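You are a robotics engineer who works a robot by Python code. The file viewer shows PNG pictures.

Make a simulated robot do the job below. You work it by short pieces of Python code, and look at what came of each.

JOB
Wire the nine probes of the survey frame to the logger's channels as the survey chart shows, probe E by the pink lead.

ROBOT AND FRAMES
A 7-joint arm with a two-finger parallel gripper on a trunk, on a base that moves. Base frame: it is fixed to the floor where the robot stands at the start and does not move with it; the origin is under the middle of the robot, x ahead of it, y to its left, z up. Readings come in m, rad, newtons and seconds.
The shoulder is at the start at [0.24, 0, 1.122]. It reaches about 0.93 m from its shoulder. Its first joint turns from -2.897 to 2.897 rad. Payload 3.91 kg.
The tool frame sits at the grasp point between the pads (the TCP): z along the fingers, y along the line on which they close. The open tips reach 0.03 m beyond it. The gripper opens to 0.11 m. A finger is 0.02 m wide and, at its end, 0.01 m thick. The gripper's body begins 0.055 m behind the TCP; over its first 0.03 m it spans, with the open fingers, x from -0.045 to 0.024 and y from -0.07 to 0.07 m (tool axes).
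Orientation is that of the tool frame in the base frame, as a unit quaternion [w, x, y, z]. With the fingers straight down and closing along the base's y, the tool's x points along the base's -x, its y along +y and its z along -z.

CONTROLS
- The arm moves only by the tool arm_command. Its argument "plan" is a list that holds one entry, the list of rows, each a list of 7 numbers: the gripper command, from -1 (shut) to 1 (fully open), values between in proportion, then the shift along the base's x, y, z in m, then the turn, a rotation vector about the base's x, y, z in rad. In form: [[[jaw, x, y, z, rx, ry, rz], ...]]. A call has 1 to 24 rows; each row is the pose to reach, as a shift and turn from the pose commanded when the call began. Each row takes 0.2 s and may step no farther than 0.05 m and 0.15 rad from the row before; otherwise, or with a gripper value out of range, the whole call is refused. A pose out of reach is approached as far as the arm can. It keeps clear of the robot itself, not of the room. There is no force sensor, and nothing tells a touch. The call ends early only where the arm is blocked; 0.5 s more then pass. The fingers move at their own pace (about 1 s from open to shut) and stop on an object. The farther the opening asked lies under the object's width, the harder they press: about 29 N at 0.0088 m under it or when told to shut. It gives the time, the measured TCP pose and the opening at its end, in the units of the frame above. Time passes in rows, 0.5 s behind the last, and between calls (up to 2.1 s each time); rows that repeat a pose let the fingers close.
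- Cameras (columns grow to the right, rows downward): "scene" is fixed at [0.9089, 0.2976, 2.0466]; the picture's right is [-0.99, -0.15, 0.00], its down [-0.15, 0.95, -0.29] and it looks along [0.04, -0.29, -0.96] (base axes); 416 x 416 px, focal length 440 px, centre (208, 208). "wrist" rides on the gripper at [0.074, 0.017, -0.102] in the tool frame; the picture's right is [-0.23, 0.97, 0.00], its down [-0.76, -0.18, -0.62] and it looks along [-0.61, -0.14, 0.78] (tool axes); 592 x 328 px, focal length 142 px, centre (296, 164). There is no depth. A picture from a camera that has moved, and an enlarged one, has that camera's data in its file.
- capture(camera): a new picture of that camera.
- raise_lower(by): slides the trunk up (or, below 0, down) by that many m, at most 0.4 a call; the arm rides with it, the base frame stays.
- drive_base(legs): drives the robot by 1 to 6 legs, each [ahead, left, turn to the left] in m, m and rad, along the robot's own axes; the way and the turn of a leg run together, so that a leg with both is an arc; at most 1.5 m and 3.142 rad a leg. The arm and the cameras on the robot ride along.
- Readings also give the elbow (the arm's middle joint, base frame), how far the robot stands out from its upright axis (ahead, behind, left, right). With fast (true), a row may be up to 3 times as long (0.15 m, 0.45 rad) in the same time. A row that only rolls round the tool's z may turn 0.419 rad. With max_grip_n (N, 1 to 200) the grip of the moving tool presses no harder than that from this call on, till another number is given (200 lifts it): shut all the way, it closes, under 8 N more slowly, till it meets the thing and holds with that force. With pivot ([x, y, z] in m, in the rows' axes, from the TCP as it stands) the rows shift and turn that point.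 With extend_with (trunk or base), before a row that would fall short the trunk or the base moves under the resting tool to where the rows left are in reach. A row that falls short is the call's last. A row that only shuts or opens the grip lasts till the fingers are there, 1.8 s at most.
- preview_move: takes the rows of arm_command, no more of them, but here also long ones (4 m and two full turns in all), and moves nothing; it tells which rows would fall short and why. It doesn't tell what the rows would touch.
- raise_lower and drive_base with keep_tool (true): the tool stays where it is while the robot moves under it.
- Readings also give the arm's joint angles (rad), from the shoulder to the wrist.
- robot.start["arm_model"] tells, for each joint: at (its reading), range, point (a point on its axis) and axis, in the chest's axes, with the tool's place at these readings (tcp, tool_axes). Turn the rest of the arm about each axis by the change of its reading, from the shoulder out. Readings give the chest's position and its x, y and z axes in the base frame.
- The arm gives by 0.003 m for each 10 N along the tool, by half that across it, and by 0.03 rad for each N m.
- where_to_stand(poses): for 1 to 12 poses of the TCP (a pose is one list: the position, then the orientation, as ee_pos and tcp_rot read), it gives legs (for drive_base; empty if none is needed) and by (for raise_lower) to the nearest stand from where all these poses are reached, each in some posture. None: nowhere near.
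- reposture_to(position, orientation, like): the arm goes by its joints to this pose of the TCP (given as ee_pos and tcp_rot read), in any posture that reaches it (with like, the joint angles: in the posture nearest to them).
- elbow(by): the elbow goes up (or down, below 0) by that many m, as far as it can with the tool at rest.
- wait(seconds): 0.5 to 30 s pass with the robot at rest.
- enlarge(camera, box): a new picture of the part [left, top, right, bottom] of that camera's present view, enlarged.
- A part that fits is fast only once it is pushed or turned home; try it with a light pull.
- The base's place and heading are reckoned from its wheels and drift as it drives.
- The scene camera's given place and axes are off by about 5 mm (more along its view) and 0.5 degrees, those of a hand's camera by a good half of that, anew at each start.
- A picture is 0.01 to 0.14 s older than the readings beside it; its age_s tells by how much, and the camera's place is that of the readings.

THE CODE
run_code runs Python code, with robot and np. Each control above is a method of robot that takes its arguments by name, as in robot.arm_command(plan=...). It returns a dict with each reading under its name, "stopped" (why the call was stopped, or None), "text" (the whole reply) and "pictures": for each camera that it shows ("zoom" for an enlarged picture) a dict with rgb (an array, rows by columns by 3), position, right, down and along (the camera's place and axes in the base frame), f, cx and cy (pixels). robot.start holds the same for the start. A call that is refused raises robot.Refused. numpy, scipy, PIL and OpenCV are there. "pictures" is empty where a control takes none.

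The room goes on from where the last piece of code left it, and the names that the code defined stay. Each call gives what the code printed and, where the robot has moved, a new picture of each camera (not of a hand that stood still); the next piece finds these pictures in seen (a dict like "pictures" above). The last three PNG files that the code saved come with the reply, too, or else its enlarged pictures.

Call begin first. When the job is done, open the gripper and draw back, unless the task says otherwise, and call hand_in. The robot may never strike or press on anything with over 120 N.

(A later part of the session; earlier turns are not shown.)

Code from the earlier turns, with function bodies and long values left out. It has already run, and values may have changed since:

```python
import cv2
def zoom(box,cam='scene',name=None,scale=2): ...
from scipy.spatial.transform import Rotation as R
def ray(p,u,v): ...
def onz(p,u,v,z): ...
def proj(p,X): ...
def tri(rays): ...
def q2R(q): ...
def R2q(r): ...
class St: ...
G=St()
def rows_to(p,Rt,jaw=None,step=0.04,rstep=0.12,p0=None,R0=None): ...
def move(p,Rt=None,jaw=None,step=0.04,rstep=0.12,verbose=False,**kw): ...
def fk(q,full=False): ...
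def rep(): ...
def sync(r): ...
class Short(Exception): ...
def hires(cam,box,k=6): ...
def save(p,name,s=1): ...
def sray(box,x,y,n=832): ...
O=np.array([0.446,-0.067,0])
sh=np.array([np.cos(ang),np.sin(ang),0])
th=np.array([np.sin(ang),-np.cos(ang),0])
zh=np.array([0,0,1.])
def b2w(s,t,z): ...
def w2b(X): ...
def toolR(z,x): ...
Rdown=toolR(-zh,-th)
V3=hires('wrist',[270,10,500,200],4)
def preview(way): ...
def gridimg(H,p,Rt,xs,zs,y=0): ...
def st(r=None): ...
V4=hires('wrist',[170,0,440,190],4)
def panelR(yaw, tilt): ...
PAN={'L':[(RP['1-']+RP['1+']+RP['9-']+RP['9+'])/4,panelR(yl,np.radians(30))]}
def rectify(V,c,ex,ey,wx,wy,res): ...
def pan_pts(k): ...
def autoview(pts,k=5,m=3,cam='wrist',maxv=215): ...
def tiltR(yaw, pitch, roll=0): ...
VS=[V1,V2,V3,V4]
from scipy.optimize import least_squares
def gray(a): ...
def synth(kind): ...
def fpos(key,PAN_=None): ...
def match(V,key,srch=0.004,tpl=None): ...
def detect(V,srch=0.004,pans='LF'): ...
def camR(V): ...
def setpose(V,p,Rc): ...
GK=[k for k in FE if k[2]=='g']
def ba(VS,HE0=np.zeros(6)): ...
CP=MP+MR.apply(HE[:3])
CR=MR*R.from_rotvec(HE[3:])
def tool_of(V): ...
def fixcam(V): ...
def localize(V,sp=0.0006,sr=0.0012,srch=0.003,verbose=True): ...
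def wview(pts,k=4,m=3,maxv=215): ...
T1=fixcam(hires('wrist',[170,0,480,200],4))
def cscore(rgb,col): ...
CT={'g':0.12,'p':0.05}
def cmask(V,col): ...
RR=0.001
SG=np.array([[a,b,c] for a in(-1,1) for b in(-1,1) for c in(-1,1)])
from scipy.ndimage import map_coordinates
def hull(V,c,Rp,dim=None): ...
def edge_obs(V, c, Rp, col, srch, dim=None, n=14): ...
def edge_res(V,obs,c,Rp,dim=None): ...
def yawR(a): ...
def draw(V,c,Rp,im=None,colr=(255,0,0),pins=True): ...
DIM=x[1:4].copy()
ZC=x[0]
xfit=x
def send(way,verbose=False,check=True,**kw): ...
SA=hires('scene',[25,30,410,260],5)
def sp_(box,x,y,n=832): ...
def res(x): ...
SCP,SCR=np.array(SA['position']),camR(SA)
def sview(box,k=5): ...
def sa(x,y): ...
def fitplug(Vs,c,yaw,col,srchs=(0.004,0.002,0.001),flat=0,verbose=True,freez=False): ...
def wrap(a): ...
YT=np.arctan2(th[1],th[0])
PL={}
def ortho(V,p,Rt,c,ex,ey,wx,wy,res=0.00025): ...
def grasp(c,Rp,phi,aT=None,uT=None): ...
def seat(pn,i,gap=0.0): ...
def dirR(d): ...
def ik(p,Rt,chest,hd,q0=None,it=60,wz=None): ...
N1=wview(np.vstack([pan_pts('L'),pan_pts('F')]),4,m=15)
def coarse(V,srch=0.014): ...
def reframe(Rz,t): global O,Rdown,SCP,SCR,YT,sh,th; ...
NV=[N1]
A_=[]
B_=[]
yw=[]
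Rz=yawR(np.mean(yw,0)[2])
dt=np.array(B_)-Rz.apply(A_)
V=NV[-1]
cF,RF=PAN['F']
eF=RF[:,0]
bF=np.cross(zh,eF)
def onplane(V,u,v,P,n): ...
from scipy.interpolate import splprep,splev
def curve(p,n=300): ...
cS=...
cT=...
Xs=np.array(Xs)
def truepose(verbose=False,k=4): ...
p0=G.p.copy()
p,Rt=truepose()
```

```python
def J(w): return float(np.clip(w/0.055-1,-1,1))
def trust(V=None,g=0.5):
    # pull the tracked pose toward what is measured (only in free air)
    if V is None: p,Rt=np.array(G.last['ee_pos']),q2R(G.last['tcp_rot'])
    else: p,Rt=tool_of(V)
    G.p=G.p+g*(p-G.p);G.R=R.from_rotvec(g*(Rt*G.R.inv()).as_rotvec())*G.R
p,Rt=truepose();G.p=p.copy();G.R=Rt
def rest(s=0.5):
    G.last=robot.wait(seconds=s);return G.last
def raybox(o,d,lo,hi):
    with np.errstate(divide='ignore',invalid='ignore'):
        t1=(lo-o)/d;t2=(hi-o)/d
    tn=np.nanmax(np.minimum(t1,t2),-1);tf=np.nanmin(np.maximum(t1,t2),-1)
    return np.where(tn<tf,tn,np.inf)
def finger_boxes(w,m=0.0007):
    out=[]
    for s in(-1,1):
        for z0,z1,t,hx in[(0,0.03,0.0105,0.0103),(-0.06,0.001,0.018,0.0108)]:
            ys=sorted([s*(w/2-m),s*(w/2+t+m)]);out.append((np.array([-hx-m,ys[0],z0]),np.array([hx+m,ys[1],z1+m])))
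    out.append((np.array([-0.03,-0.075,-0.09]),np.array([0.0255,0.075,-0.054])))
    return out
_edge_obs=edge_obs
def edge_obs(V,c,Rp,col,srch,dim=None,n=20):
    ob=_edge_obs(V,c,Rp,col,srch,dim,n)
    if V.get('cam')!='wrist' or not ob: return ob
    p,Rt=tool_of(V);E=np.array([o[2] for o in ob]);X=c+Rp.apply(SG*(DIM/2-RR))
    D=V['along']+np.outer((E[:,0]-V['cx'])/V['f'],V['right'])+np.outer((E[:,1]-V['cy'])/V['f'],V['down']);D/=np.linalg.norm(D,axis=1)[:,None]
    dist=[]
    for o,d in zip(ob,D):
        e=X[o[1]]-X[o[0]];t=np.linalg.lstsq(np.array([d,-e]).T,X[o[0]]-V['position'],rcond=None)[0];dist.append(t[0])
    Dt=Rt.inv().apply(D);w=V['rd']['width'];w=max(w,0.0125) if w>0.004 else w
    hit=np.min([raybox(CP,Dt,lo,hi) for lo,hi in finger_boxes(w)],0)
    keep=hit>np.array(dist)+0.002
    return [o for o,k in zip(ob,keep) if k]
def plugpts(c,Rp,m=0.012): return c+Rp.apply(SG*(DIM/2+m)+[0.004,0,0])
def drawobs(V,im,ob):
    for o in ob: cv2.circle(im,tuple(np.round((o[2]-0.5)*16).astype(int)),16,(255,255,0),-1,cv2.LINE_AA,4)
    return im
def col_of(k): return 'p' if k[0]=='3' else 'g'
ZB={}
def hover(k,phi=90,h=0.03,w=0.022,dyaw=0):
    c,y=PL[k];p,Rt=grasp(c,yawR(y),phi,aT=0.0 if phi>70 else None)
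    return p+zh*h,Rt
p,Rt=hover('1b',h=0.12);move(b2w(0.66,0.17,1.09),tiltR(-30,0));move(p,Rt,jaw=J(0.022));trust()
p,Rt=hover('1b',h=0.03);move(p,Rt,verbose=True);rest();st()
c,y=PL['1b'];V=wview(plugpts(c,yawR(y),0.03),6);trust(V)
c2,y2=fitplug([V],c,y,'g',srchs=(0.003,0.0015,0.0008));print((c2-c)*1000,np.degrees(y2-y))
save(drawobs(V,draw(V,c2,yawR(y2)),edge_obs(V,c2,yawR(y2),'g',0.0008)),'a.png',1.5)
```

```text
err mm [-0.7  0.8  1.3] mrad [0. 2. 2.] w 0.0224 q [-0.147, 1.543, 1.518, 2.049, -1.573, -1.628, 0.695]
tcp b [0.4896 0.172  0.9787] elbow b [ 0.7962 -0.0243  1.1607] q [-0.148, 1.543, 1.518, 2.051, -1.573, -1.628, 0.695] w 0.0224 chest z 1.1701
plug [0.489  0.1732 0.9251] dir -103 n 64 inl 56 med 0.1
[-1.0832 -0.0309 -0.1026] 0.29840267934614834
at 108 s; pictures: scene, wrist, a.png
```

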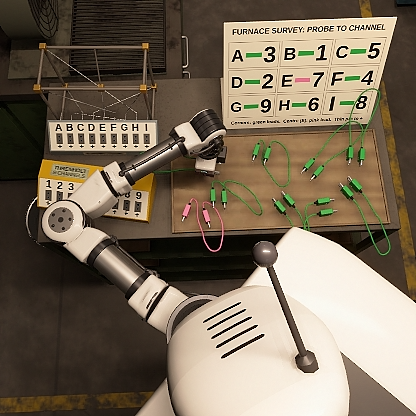

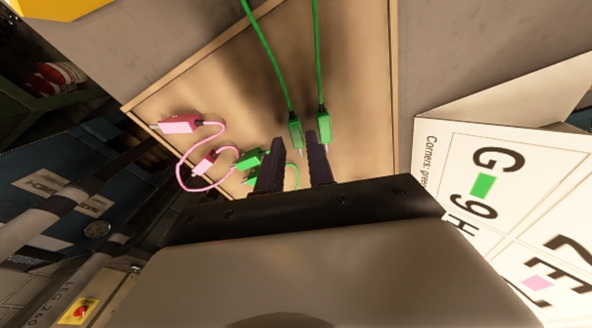

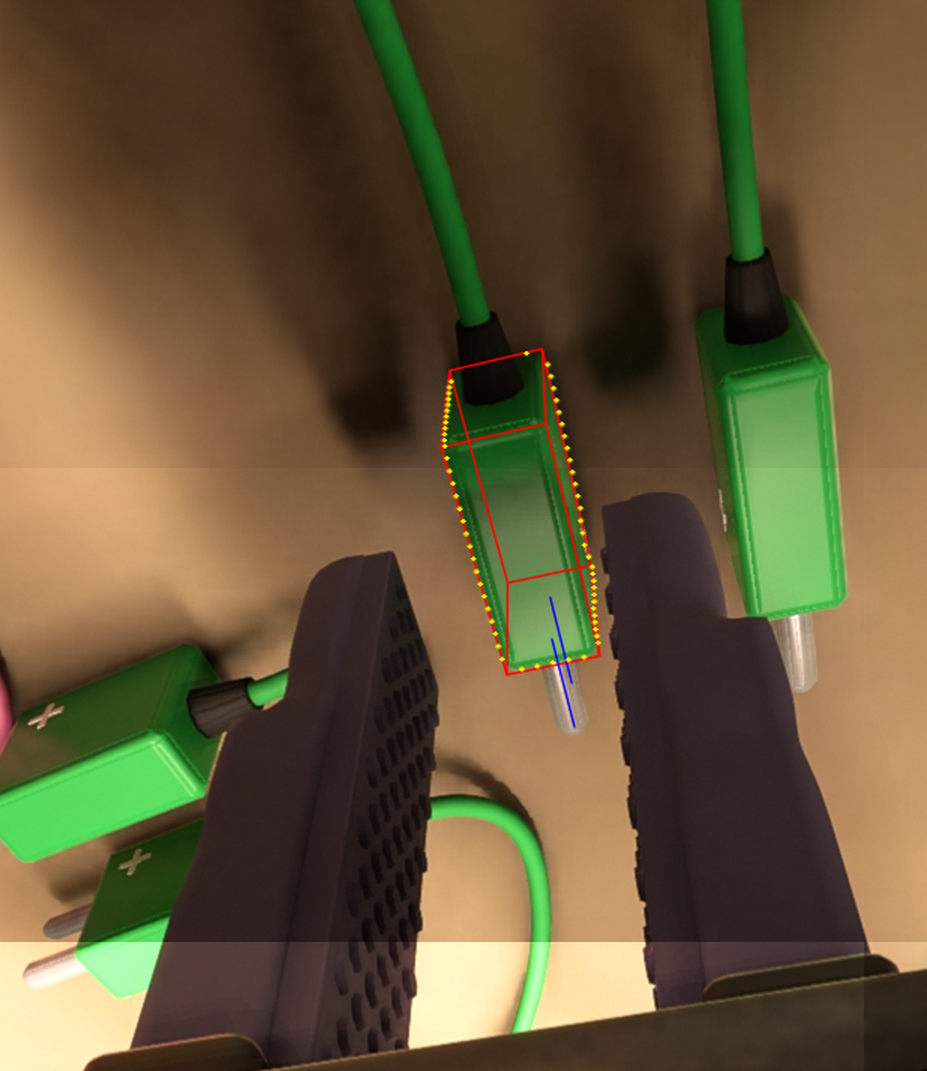

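```python
def jaw(w,**kw):
    j=-1.0 if w<=0 else J(w)
    r=send([(j,G.p.copy(),G.R)]*2,check=False,**kw);return r
def fithand(V,ph,Rh,col,sp=(0.002,0.0007,0.002),sr=(0.01,0.05,0.01),srchs=(0.002,0.001,0.0006),verbose=True):
    # plug pose in the tool frame; priors in the plug's axes
    p,Rt=tool_of(V);x=np.zeros(6)
    def pose(x): return ph+Rh.apply(x[:3]),Rh*R.from_rotvec(x[3:])
    def wpose(x): a,b=pose(x);return p+Rt.apply(a),Rt*b
    for srch in srchs:
        ob=edge_obs(V,*wpose(x),col,srch)
        f=lambda x: np.concatenate([edge_res(V,ob,*wpose(x))/(srch*0.3),x[:3]/sp,x[3:]/sr])
        s=least_squares(f,x,loss='cauchy',x_scale=[1e-3]*3+[0.03]*3);x=s.x
    e=abs(s.fun[:-6])*srch*0.3
    if verbose: print('in hand: d mm',np.round(x[:3]*1000,2),'deg',np.round(np.degrees(x[3:]),2),'n',len(e),'inl',int((e<0.0003).sum()))
    V['ob']=ob;return pose(x)
def handview(k=6,m=0.012):
    return wview(plugpts(G.p+G.R.apply(G.hp),G.R*G.hR,m),k)
def showhand(V,name,s=1.5):
    p,Rt=tool_of(V);save(drawobs(V,draw(V,p+Rt.apply(G.hp),Rt*G.hR),V.get('ob',[])),name,s)
PL['1b']=(c2,y2)
p,Rt=hover('1b',h=0);move(p,Rt,step=0.015,verbose=True)
r=jaw(0);print(r['width']);rest();print(G.last['width'])
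G.hp=G.R.inv().apply(c2-G.p);G.hR=G.R.inv()*yawR(y2)
V=handview();G.hp,G.hR=fithand(V,G.hp,G.hR,'g');showhand(V,'a.png')
move(G.p+zh*0.08,step=0.02,verbose=True);rest(1)
V=handview();G.hp,G.hR=fithand(V,G.hp,G.hR,'g');showhand(V,'b.png');print(G.hp,G.last['width'])
save(sview([110,110,250,230],5),'c.png',1.4)
```

```text
err mm [ 0.6 -0.1 -0.7] mrad [ 0.  2. -3.] w 0.0224 q [-0.145, 1.511, 1.585, 2.042, -1.511, -1.583, 0.7]
0.012
0.012
in hand: d mm [-0.64 -0.03  1.27] deg [-0.02 -0.44  0.38] n 24 inl 21
err mm [-0.8 -2.  -1.5] mrad [ 0.  2. -3.] w 0.012 q [-0.136, 1.606, 1.431, 2.028, -1.665, -1.679, 0.698]
in hand: d mm [ 0.93  0.2  -1.18] deg [-0.11  0.56 -0.65] n 20 inl 20
[-0.0003  0.0002  0.0217] 0.012
at 113 s; pictures: scene, wrist, a.png, b.png, c.png
```

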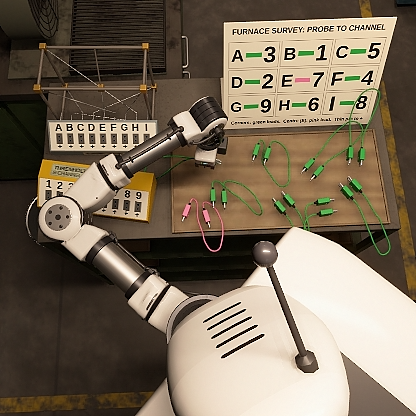

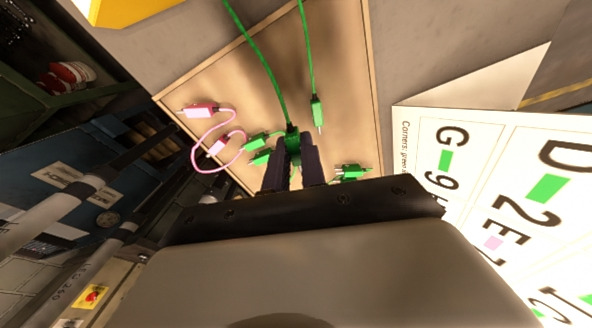

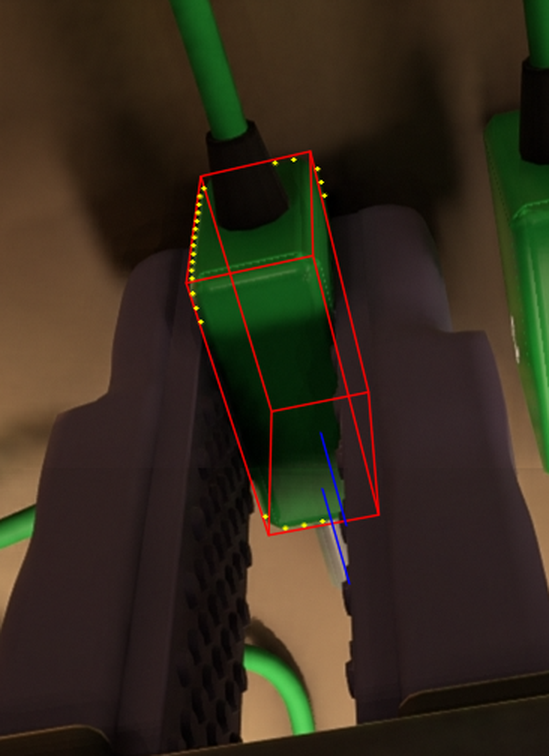

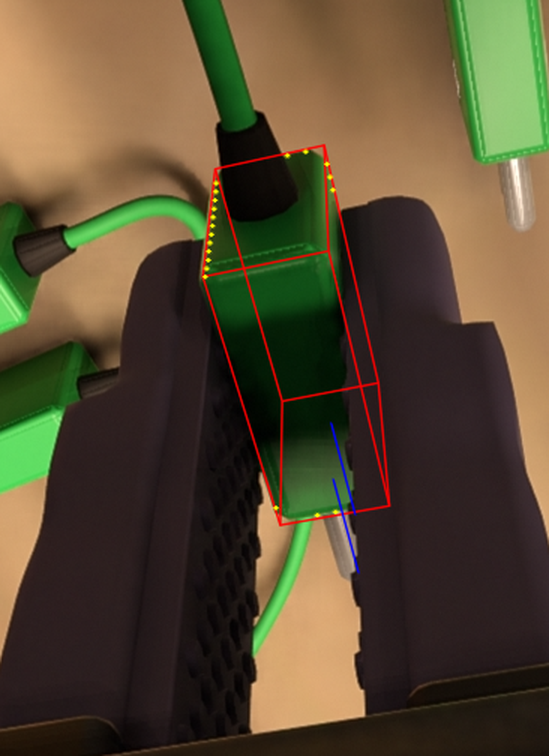

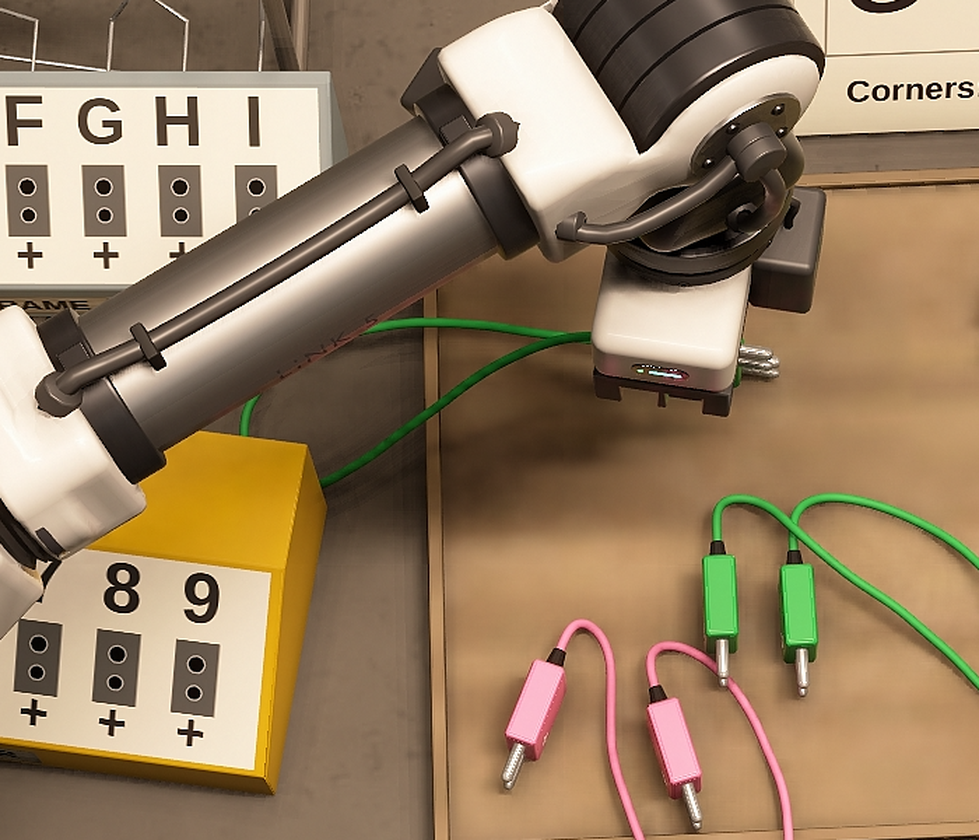

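```python
def tool_for(c,Rp):
    Rt=Rp*G.hR.inv();return c-Rt.apply(G.hp),Rt
def plug_now(): return G.p+G.R.apply(G.hp),G.R*G.hR
move(*tool_for(b2w(0.58,0.15,1.05),dirR(-60)),step=0.03)
move(*tool_for(b2w(0.70,0.15,1.05),dirR(-11)),step=0.03,verbose=True);rest(1);st()
S=sview([60,100,250,240],5);c,y=fitplug([S],*PL['1a'],'g');print((c-PL['1a'][0])*1000)
save(S,'a.png',1.3)
V=fixcam(hires('wrist',[100,0,420,200],3));save(V,'b.png',1.3)
```

```text
err mm [-0.6 -0.2 -1.2] mrad [ 2. -3. -2.] w 0.012 q [-0.593, 1.693, 1.375, 1.958, -1.754, -1.705, -0.396]
tcp b [0.6989 0.1498 1.0707] elbow b [ 0.8677 -0.1667  1.2224] q [-0.592, 1.693, 1.374, 1.958, -1.756, -1.705, -0.396] w 0.012 chest z 1.1701
plug [0.4831 0.2045 0.9251] dir -103 n 67 inl 67 med 0.05
[ 0.0177 -0.027  -0.103 ]
at 118 s; pictures: scene, wrist, a.png, b.png
```

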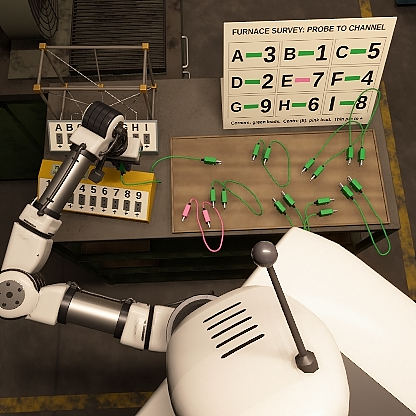

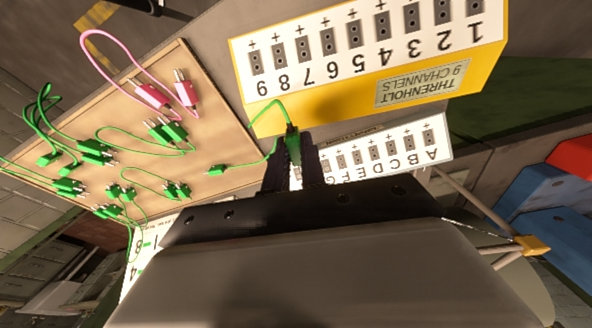

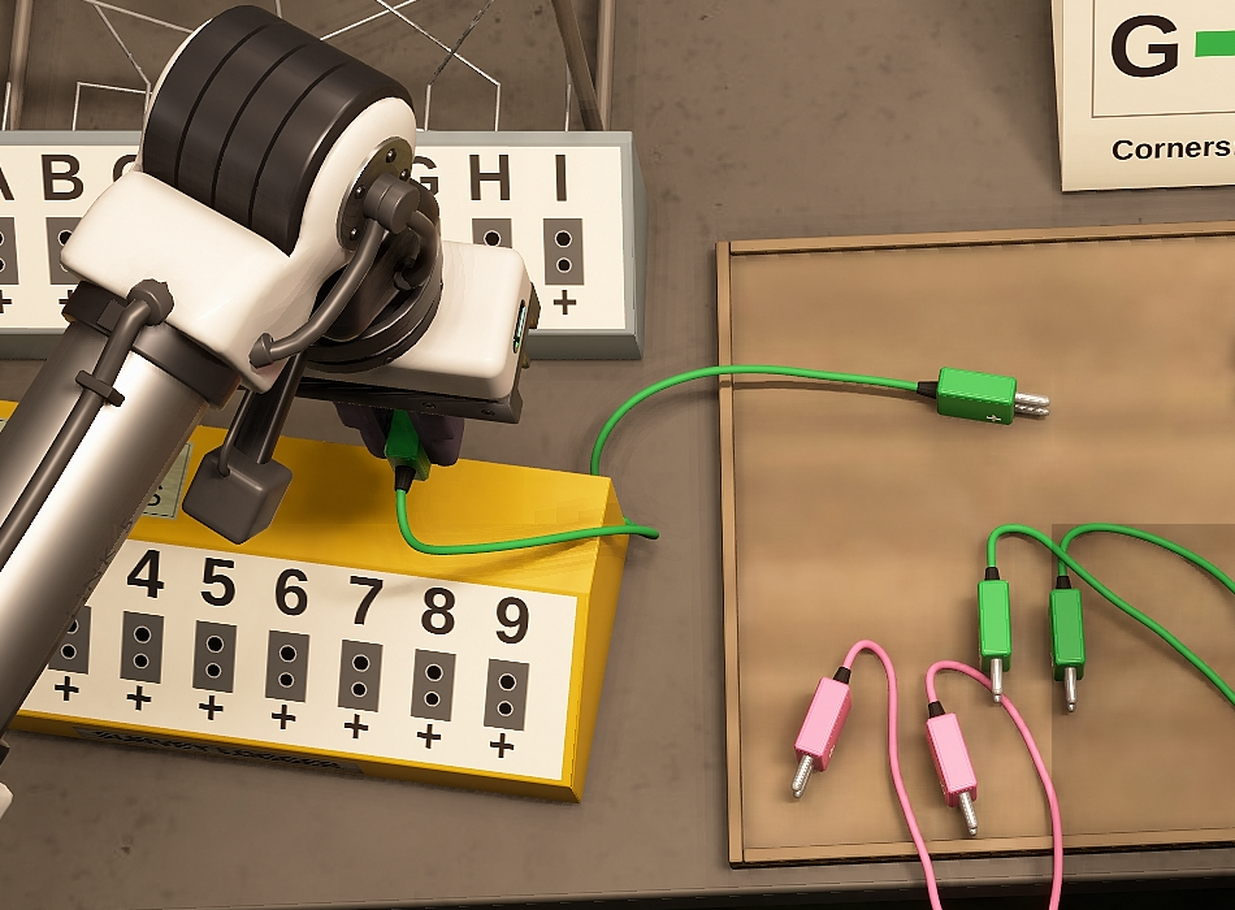

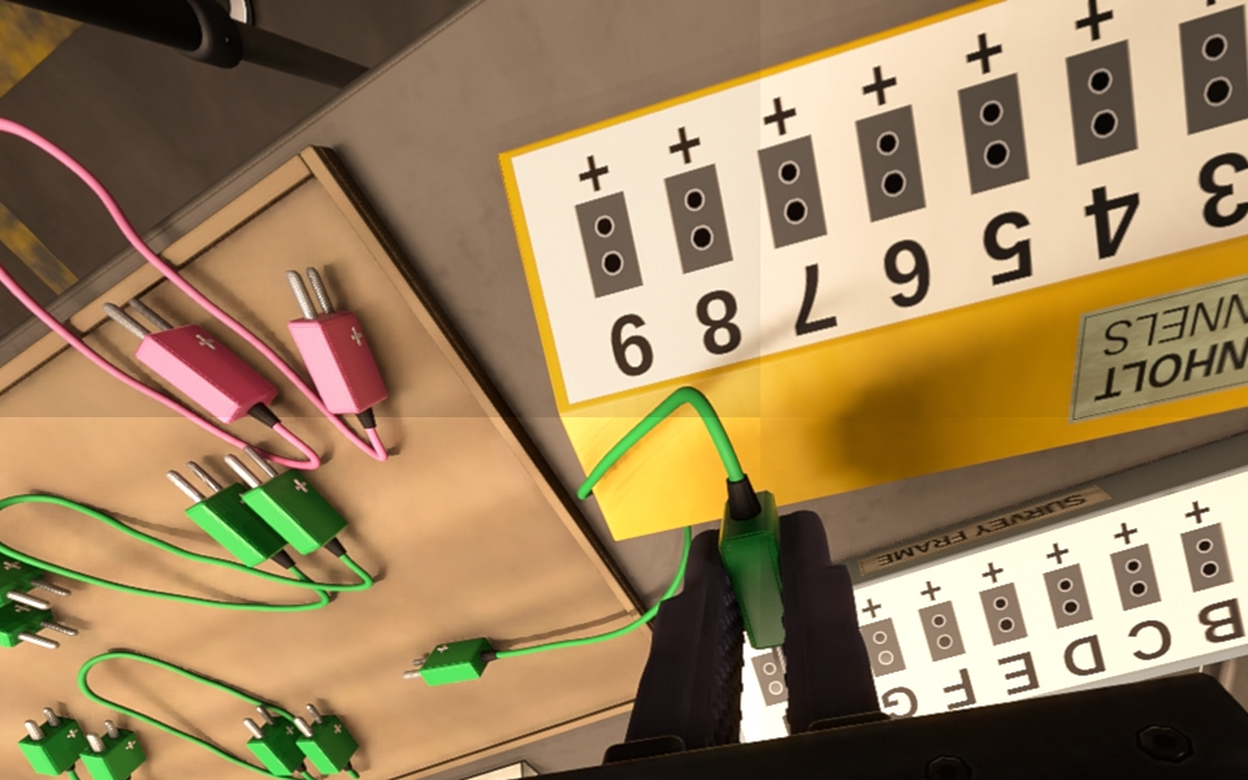

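```python
for nm,l in {'back9':[ray(V4,151,489),ray(V3,136,369),ray(T1,779,345),ray(VS[4],325,401),ray(NV[-1],948,322)],'back1':[ray(V4,879,468),ray(V3,711,351),ray(VS[4],1280,359),ray(VS[6],798,296)],
  'label':[ray(V4,560,460),ray(V3,468,342),ray(VS[4],869,352),ray(VS[6],472,498)]}.items():
    X,e=tri(l);X=Rz.apply(X)+dt.mean(0);cL,RL=PAN['L'];print(nm,X[2],(X-cL)@RL[:,0],(X-cL)@np.cross(zh,RL[:,0]),np.round(e,4))
```

```text
back9 0.9741808157835966 0.14923075703527527 0.08975684067115199 [0.0002 0.0002 0.0004 0.0003 0.0004]
back1 0.9758066496202024 -0.1488522326572656 0.08901598646246117 [0.0001 0.0003 0.0002 0.0001]
label 0.975715801840342 -0.020451493182184265 0.08131805715041303 [0.0007 0.0006 0.0006 0.0009]
at 118 s; pictures: none, as the robot has not moved
```

```python
ZL=0.9757+0.0124
def fitplug(Vs,c,yaw,col,srchs=(0.004,0.002,0.001),flat=0,verbose=True,sz=1e-5,full=False):
    x=np.array([c[0],c[1],yaw,0.0]);z=c[2];Rf_=R.from_rotvec([flat*np.pi/2,0,0])
    for srch in srchs:
        ob=[edge_obs(V,np.array([x[0],x[1],z+x[3]]),yawR(x[2])*Rf_,col,srch) for V in Vs]
        x0=x.copy()
        f=lambda x: np.concatenate([edge_res(V,o,np.array([x[0],x[1],z+x[3]]),yawR(x[2])*Rf_)/(srch*0.25) for V,o in zip(Vs,ob)]+[(x-x0)[:3]/[0.003,0.003,0.2],[x[3]/sz]])
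        s=least_squares(f,x,loss='cauchy',x_scale=[1e-3,1e-3,0.05,1e-3]);x=s.x
    e=abs(s.fun[:-4])*srch*0.25;c=np.array([x[0],x[1],z+x[3]]);inl=int((e<0.0004).sum())
    for V,o in zip(Vs,ob): V['ob']=o
    if verbose: print('plug',w2b(c),'dir',round(np.degrees(wrap(x[2]-YT)),1),'n',len(e),'inl',inl,'med',round(float(np.median(e))*1000,2) if len(e) else None)
    return (c,x[2],inl) if full else (c,x[2])
def ltop(i,back=0.065):
    cL,RL=PAN['L'];b=np.cross(zh,RL[:,0]);b/=np.linalg.norm(b);c=cL+RL[:,0]*(i-5)*0.03+b*back;c[2]=ZL
    return c,np.arctan2(b[1],b[0])
def nowview(k=5,m=0.02):
    V=handview(k,m);return V
def place(k,c,y,w=0.022,up=0.05,loc=False):
    p,Rt=tool_for(c,yawR(y))
    move(p+zh*0.02,Rt,step=0.025);rest()
    V=wview(np.vstack([plugpts(c,yawR(y),0.06 if loc else 0.01)]),4)
    if loc and localize(V)>8: trust(V,1.0)
    else: trust(V,0.8)
    move(p+zh*0.004,Rt,step=0.01);move(p-zh*0.0005,Rt,step=0.003)
    jaw(w);rest();PL[k]=(c.copy(),y)
    move(G.p+zh*0.03,step=0.015);rest()
    V=wview(plugpts(c,yawR(y),0.02),5);trust(V);PL[k]=fitplug([V],c,y,col_of(k),srchs=(0.003,0.0015,0.0008));print('placed off',np.round((PL[k][0]-c)*1000,1),round(np.degrees(PL[k][1]-y),1))
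    im=drawobs(V,draw(V,PL[k][0],yawR(PL[k][1])),V['ob'])
    if up>0.03: move(G.p+zh*(up-0.03),step=0.03)
    return im
G.hp=np.array([0,0,0.0217]);G.hR=R.from_matrix(np.array([[-1,0,0],[0,1,0],[0,0,-1.]]).T)
im=place('1b',*ltop(7),loc=True);save(im,'a.png',1.5)
```

```text
localize n 40 rms 0.21 corr [ 0.3 -0.   1.2  0.1  0.7  0.9]
plug [0.7282 0.1478 0.9881] dir -14.0 n 9 inl 8 med 0.1
placed off [ 1.2  2.3 -0. ] -2.8
at 125 s; pictures: scene, wrist, a.png
```

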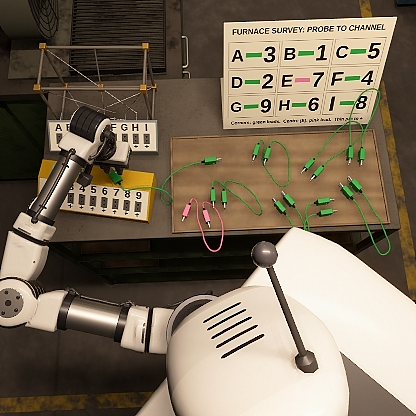

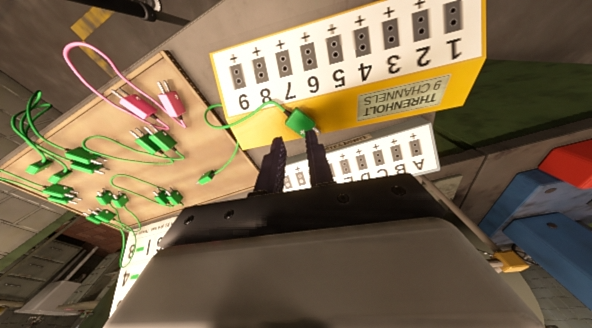

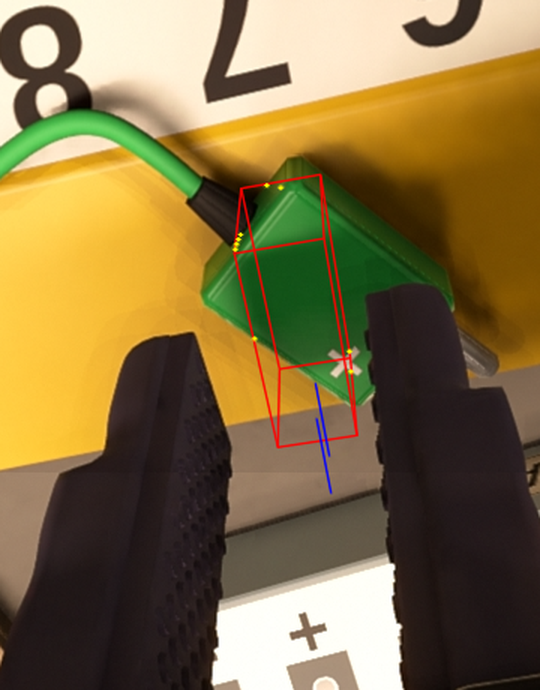

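```python
rest(2)
V=fixcam(hires('wrist',[180,60,360,200],6));save(V,'a.png')
S=sview([80,130,230,240],6);save(S,'b.png',1.4)
c,y=fitplug([S],*PL['1a'],'g');print((c-PL['1a'][0])*1000)
```

```text
plug [0.4825 0.2044 0.9252] dir -85.7 n 67 inl 67 med 0.05
[-0.611   0.0119  0.    ]
at 127 s; pictures: scene, wrist, a.png, b.png
```

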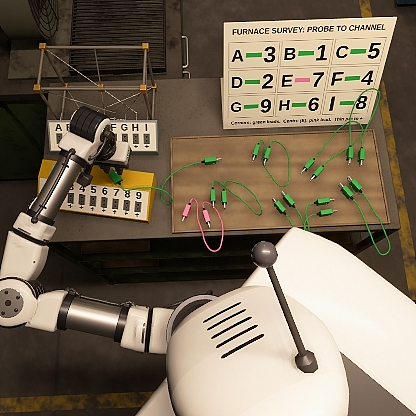

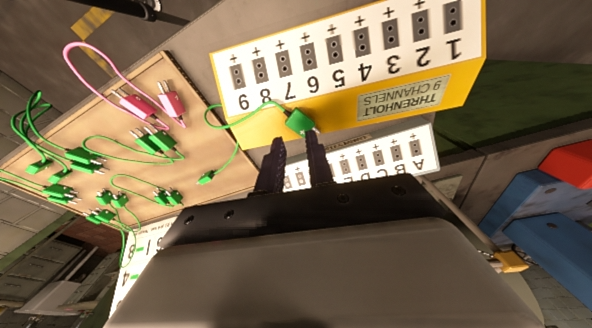

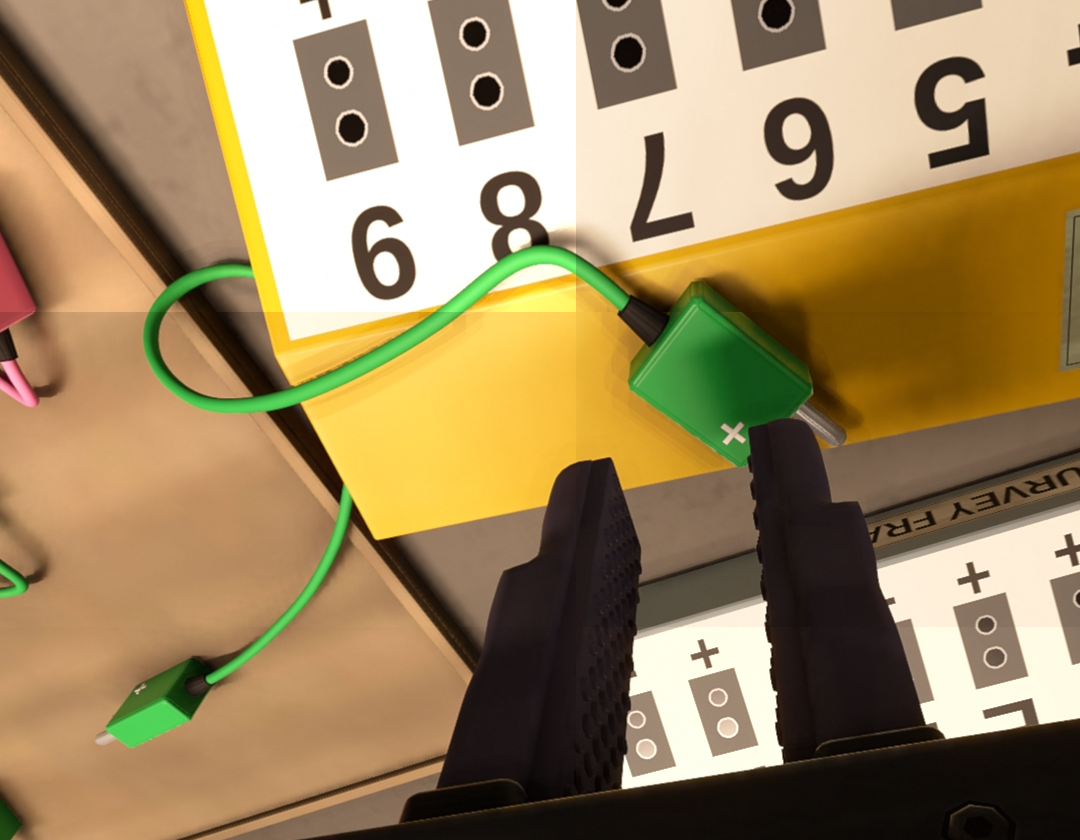

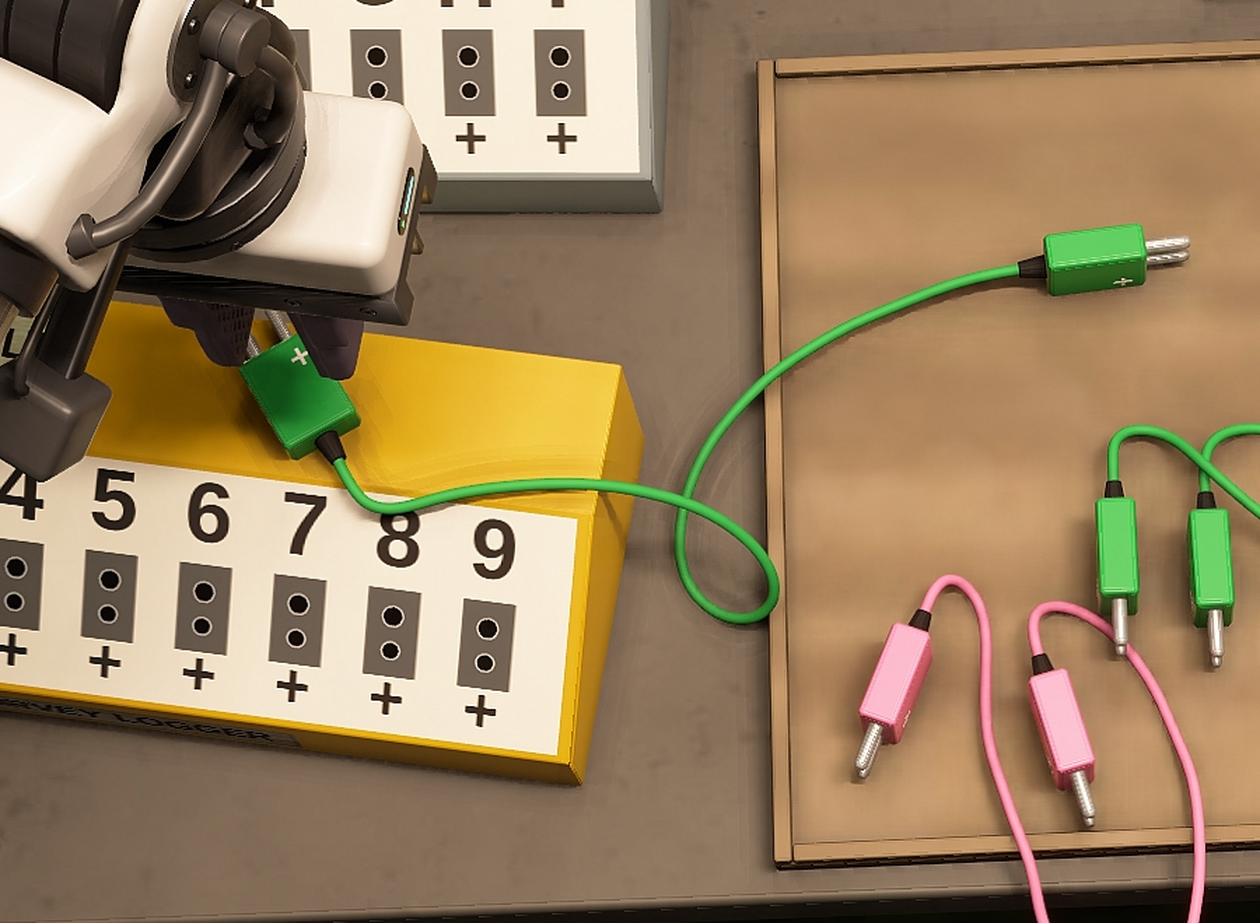

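```python
PL['1a']=(c,y)
FL={k:0 for k in PL}
def plugR(k): return yawR(PL[k][1])*R.from_rotvec([FL[k]*np.pi/2,0,0])
DZ=(DIM[2]-DIM[1])/2
def sample(V,X):
    uv=proj(V,X)-0.5;return np.stack([map_coordinates(V['rgb'][...,i].astype(float),[uv[:,1],uv[:,0]],order=1) for i in range(3)],-1)
def findplugs(V,col,zs=ZC,near=None,rad=0.05):
    # all plug-like blobs of a scene picture: (centre, yaw, flat, inliers)
    m=(cmask(V,col)>CT[col]+0.03).astype(np.uint8);ppm=V['f']/np.linalg.norm(V['position']-b2w(0.4,0.15,zs)) if V['cam']=='scene' else V['f']/abs((near-V['position'])@V['along'])
    kk=int(0.007*ppm)|1;m=cv2.morphologyEx(cv2.morphologyEx(m,cv2.MORPH_CLOSE,np.ones((5,5),np.uint8)),cv2.MORPH_OPEN,cv2.getStructuringElement(cv2.MORPH_ELLIPSE,(kk,kk)))
    n,lab,stt,cen=cv2.connectedComponentsWithStats(m);out=[]
    for i in range(1,n):
        ar=stt[i,4]/ppm**2*1e6
        if ar<250 or ar>1600: continue
        c0=onz(V,cen[i][0]+0.5,cen[i][1]+0.5,zs)
        if near is not None and np.linalg.norm((c0-near)[:2])>rad: continue
        if w2b(c0)[1]>0.31 and w2b(c0)[0]<0.44: continue
        x0,y0,w_,h_=stt[i,:4];pad=20;sub=np.pad(lab[y0:y0+h_,x0:x0+w_]==i,pad);cand=[]
        for fl in(0,1):
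            c0=onz(V,cen[i][0]+0.5,cen[i][1]+0.5,zs-fl*DZ)
            for yw_ in np.radians(np.arange(0,180,5)):
                X,uv,hv=hull(V,c0,yawR(yw_)*R.from_rotvec([fl*np.pi/2,0,0]),DIM+2*RR*0.8);t=np.zeros(sub.shape,np.uint8)
                cv2.fillConvexPoly(t,np.round((uv[hv]-[x0-pad+0.5,y0-pad+0.5])*16).astype(np.int32),1,cv2.LINE_8,4)
                cand.append(((t&sub).sum()/(t|sub).sum(),fl,yw_,c0))
        cand.sort(key=lambda a:-a[0]);best=None
        for iou,fl,yw_,c0 in cand[:2]+[next(a for a in cand if a[1]!=cand[0][1])]:
            c1,y1,inl=fitplug([V],c0,yw_,col,srchs=(0.003,0.0015,0.001),flat=fl,verbose=False,full=True)
            if best is None or inl*iou>best[3]*best[4]: best=[c1,y1,fl,inl,iou]
        c1,y1,fl,inl,iou=best;a=yawR(y1).apply([1,0,0]);l=yawR(y1).apply([0,1,0])
        br=[sample(V,np.array([c1+s*a*d for d in(0.022,0.024,0.026)])).max(1).mean() for s in(1,-1)]
        if br[0]<br[1]: y1+=np.pi;a=-a;l=-l
        if fl:
            g=[sample(V,np.array([c1+a*(0.009+dx)+s*l*(0.008+dy)+zh*DIM[1]/2 for dx in np.linspace(-.003,.003,7) for dy in np.linspace(-.003,.003,7)])).min(1).max() for s in(1,-1)]
            fl=1 if g[0]>g[1] else -1
        out.append((c1,wrap(y1),fl,inl,iou));print('  found',np.round(w2b(c1),4),'dir',round(np.degrees(wrap(y1-YT))),'flat',fl,'inl',inl,'iou',round(iou,2),np.round(br))
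    return out
def setplug(k,f): PL[k]=(f[0],f[1]);FL[k]=f[2]
move(G.p+zh*0.04)
move(b2w(0.80,0.18,1.12),tiltR(0,0));rest()
S=sview([80,130,230,240],6);f=findplugs(S,'g',ZL,near=ltop(7)[0]);setplug('1b',f[0])
save(draw(S,PL['1b'][0],plugR('1b'))[100:450,50:450],'a.png',2.5)
# extent of the gripper's rail
W=robot.capture(camera='wrist')['pictures']['wrist'];Wt=dict(W);setpose(Wt,CP,CR)
for u,v in [(186,205),(159,246),(408,173),(445,215),(163,248),(105,328),(440,218)]: print(u,v,onplane(Wt,u,v,np.array([0.0245,0,0]),np.array([1.,0,0])))
```

```text
found [0.7325 0.1499 0.9821] dir 28 flat -1 inl 64 iou 0.85 [109. 198.]
186 205 [ 0.0245 -0.0524 -0.0554]
159 246 [ 0.0245 -0.0514 -0.0752]
408 173 [ 0.0245  0.0527 -0.0571]
445 215 [ 0.0245  0.0524 -0.0759]
163 248 [ 0.0245 -0.0486 -0.0762]
105 328 [ 0.0245 -0.0502 -0.0971]
440 218 [ 0.0245  0.0505 -0.0766]
at 130 s; pictures: scene, wrist, a.png
```

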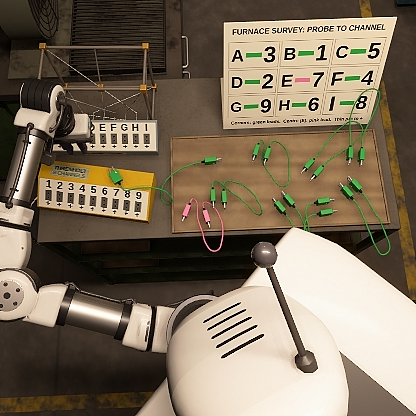

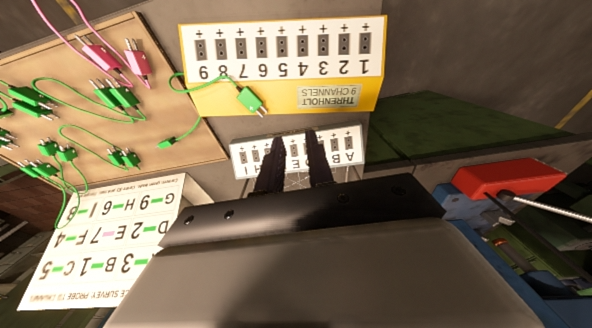

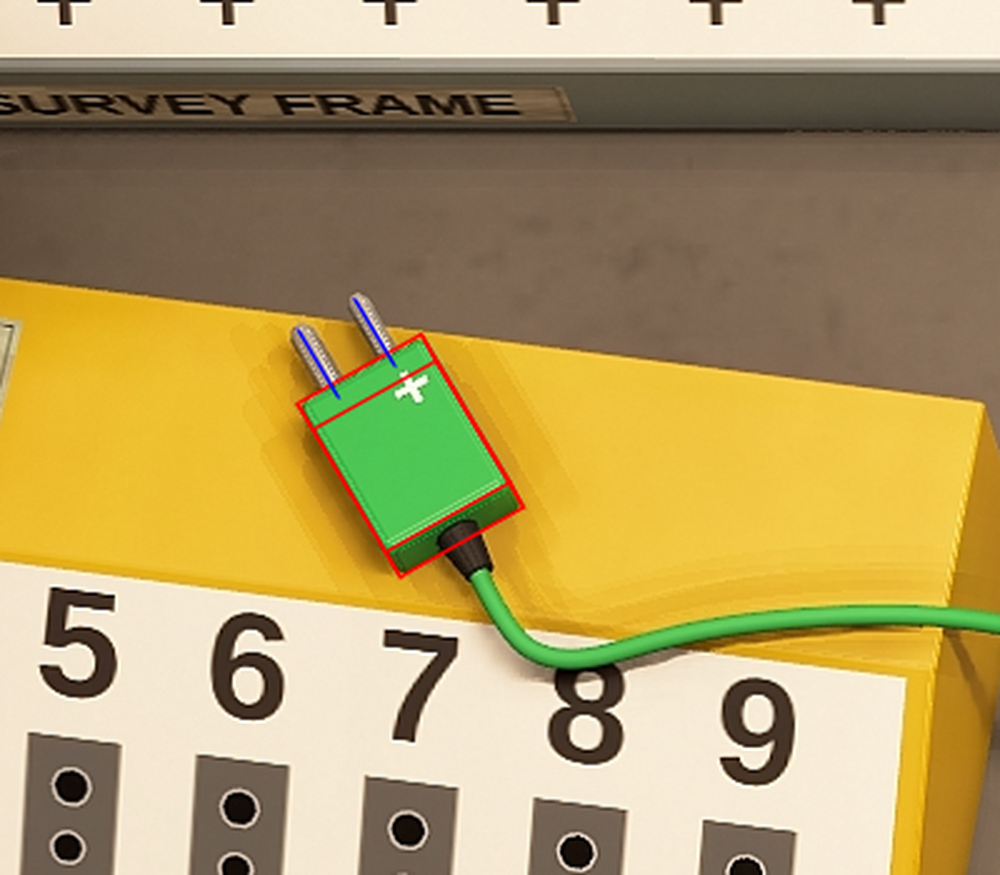

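```python
def gpose(k,phi,aT=None,clr=None):
    c,y=PL[k];ph=np.radians(phi);hh=DIM[1]/2 if FL[k] else DIM[2]/2
    if clr is None: clr=0.002 if FL[k] else 0.004
    if aT is None and phi>70: aT=0.0
    return grasp(c,yawR(y),phi,aT,-hh+clr+0.0105*abs(np.cos(ph)))
def refit(k,m=0.02,kk=6,sz=1e-5,loc=False,srchs=(0.003,0.0015,0.0008)):
    c,y=PL[k];V=wview(plugpts(c,plugR(k),m),kk);trust(V,0.8)
    c2,y2,inl=fitplug([V],c,y,col_of(k),srchs=srchs,flat=FL[k],sz=sz,full=True)
    print('  refit d',np.round((w2b(c2)-w2b(c))*1000,1),round(np.degrees(y2-y),1))
    V['inl']=inl;V['im']=drawobs(V,draw(V,c2,yawR(y2)*R.from_rotvec([FL[k]*np.pi/2,0,0])),V['ob'])
    if inl>=15: PL[k]=(c2,y2)
    return V
def pick(k,phi=90,aT=None,clr=None,gap=0.010,lift=0.05,hov=0.03,pre=0.08):
    w=(0.025 if FL[k] else 0.0125)+gap
    p,Rt=gpose(k,phi,aT,clr)
    if pre: move(p+zh*pre,Rt,jaw=J(w));trust()
    move(p+zh*hov,Rt,jaw=J(w),step=0.025);rest();V=refit(k)
    if V['inl']<15: save(V['im'],'a.png');raise Short('plug not where expected')
    p,Rt=gpose(k,phi,aT,clr);move(p+zh*0.006,Rt,step=0.012);trust(g=0.3);move(p,Rt,step=0.004)
    jaw(0);rest();wd=G.last['width'];print('  width',wd)
    G.hp=G.R.inv().apply(PL[k][0]-G.p);G.hp[1]=0;G.hR=G.R.inv()*plugR(k);G.k=k
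    if not (abs(wd-(0.0245 if FL[k] else 0.012))<0.002): raise Short('bad grip width')
    if lift: move(G.p+zh*0.01,step=0.005);move(G.p+zh*(lift-0.01),step=0.02)
    return V
def place(k,c,y,gap=0.02,up=0.06,press=0.0005):
    c=c.copy();Rp=yawR(y)*R.from_rotvec([FL[k]*np.pi/2,0,0]);p,Rt=tool_for(c,Rp)
    move(p+zh*0.015,Rt,step=0.025);rest();V=handview(4,0.01);trust(V,0.8)
    move(p+zh*0.003,Rt,step=0.006);move(p-zh*press,Rt,step=0.002)
    jaw((0.025 if FL[k] else 0.0125)+gap);rest();PL[k]=(c,y)
    move(G.p+zh*0.03,step=0.015);rest();V=refit(k,kk=5,srchs=(0.005,0.003,0.0015,0.0008))
    if up>0.03: move(G.p+zh*(up-0.03),step=0.03)
    return V
def carry(c,y,k=None,**kw):
    k=G.k if k is None else k
    return move(*tool_for(c,yawR(y)*R.from_rotvec([FL[k]*np.pi/2,0,0])),step=kw.get('step',0.03))
def D(d): return YT+np.radians(d)
V=pick('1b',90,aT=-0.002,lift=0.06);save(V['im'],'a.png')
carry(b2w(0.60,0.14,1.04),D(-40));carry(b2w(0.512,0.162,0.98),D(-78));rest()
save(sview([110,110,250,240],5),'b.png',1.3)
```

```text
plug [0.732  0.1498 0.9821] dir 27.6 n 62 inl 61 med 0.16
  refit d [-0.6 -0.1 -0. ] -0.7
  width 0.0238
at 143 s; pictures: scene, wrist, a.png, b.png
```

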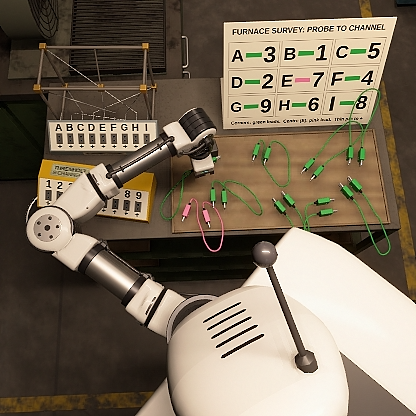

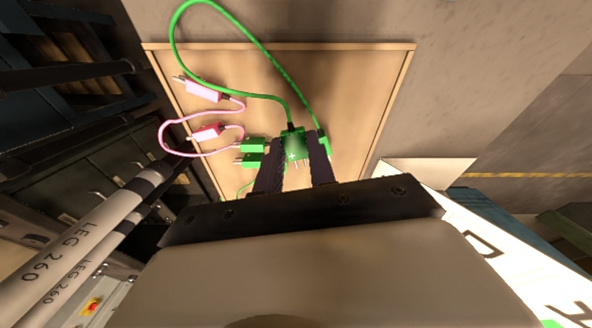

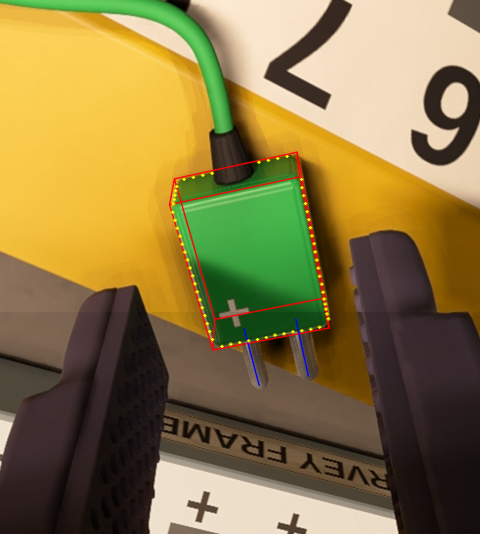

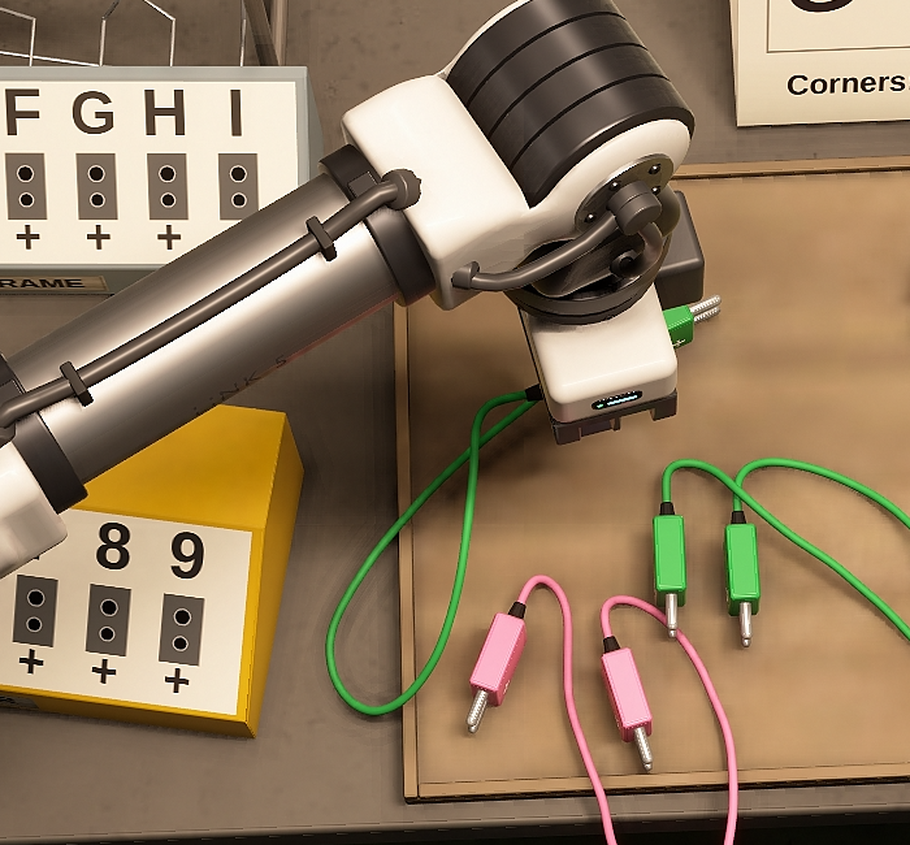

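```python
carry(b2w(0.522,0.138,0.97),D(-32))
V=place('1b',b2w(0.522,0.138,ZC-DZ),D(-32),gap=0.012,up=0.08);save(V['im'],'a.png')
move(b2w(0.66,0.10,1.10),tiltR(-10,0));move(b2w(0.78,0.12,1.12),tiltR(0,0));rest()
S=sview([130,120,270,250],5);f=findplugs(S,'g');save(S,'b.png',1.3)
```

```text
plug [0.5194 0.1406 0.9191] dir -38.5 n 64 inl 64 med 0.1
  refit d [-2.6  2.6  0. ] -6.5
  found [0.3535 0.2262 0.9251] dir 158 flat 0 inl 65 iou 0.78 [255.  60.]
  found [0.3254 0.2142 0.9251] dir 140 flat 0 inl 19 iou 0.74 [129.   0.]
  found [0.4822 0.2037 0.9251] dir -61 flat 0 inl 59 iou 0.9 [114. 139.]
  found [0.519  0.1414 0.9191] dir -39 flat -1 inl 64 iou 0.94 [ 98. 138.]
  found [0.4819 0.1015 0.9251] dir 179 flat 0 inl 61 iou 0.83 [255. 118.]
  found [0.452  0.0959 0.9251] dir 180 flat 0 inl 64 iou 0.83 [252. 103.]
at 155 s; pictures: scene, wrist, a.png, b.png
```

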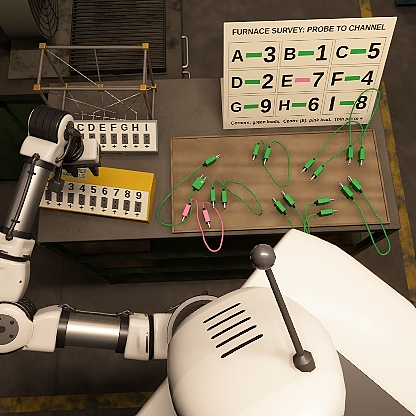

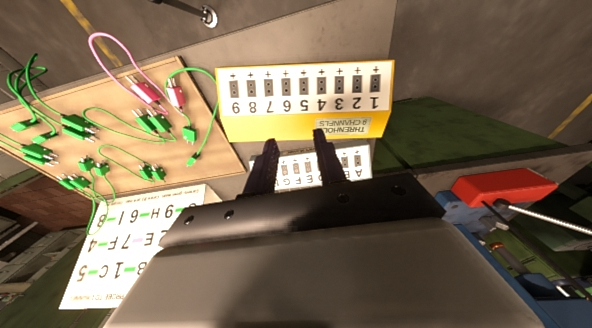

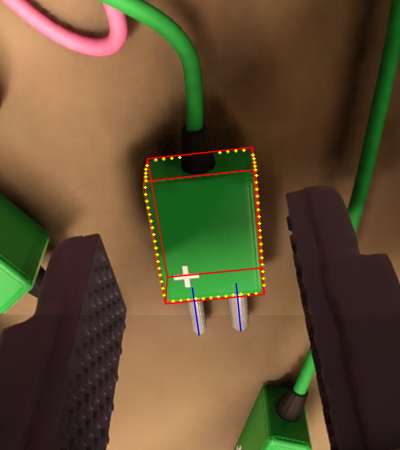

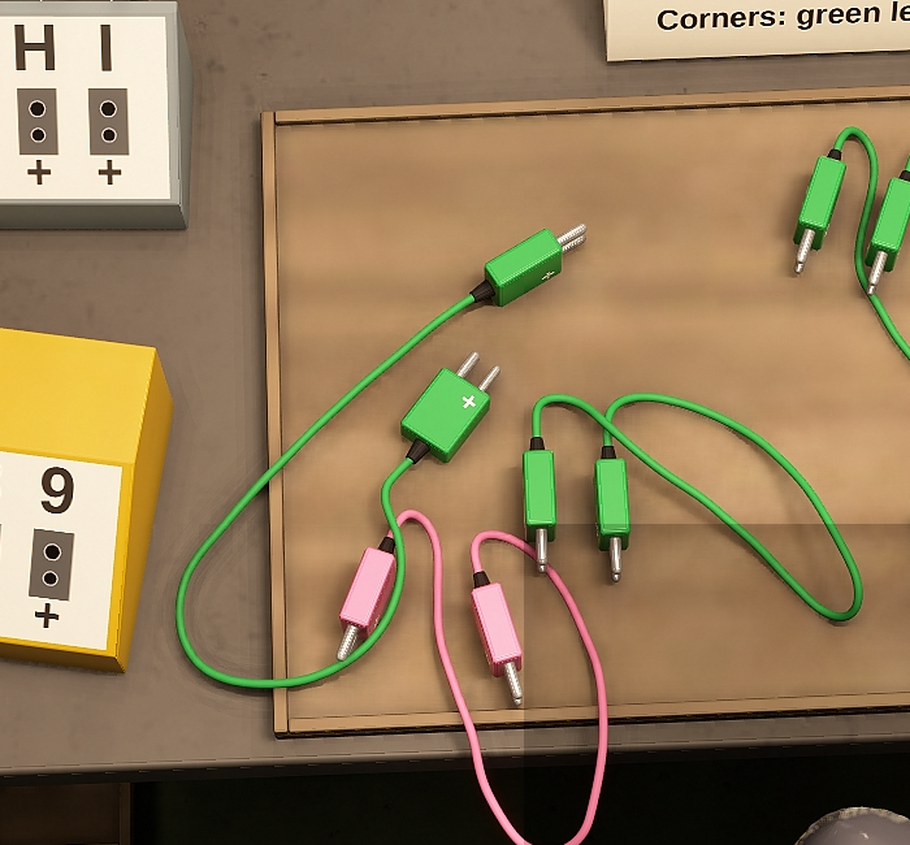

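```python
setplug('1a',f[2]);setplug('1b',f[3]);setplug('2a',f[4])
S=sview([165,185,225,245],6);save(S,'a.png',2.5)
V=fixcam(hires('wrist',[130,50,230,150],6));save(V,'b.png',1.6)
print(fitplug([S],*PL['3a'],'p'),PL['3a'])
```

```text
plug [0.5547 0.0635 0.9252] dir 155.5 n 34 inl 33 med 0.08
(array([ 1.0084, -0.0212,  0.9252]), np.float64(1.344131328120098)) (array([ 1.0084, -0.0209,  0.9252]), np.float64(1.3571059423049348))
at 155 s; pictures: a.png, b.png
```

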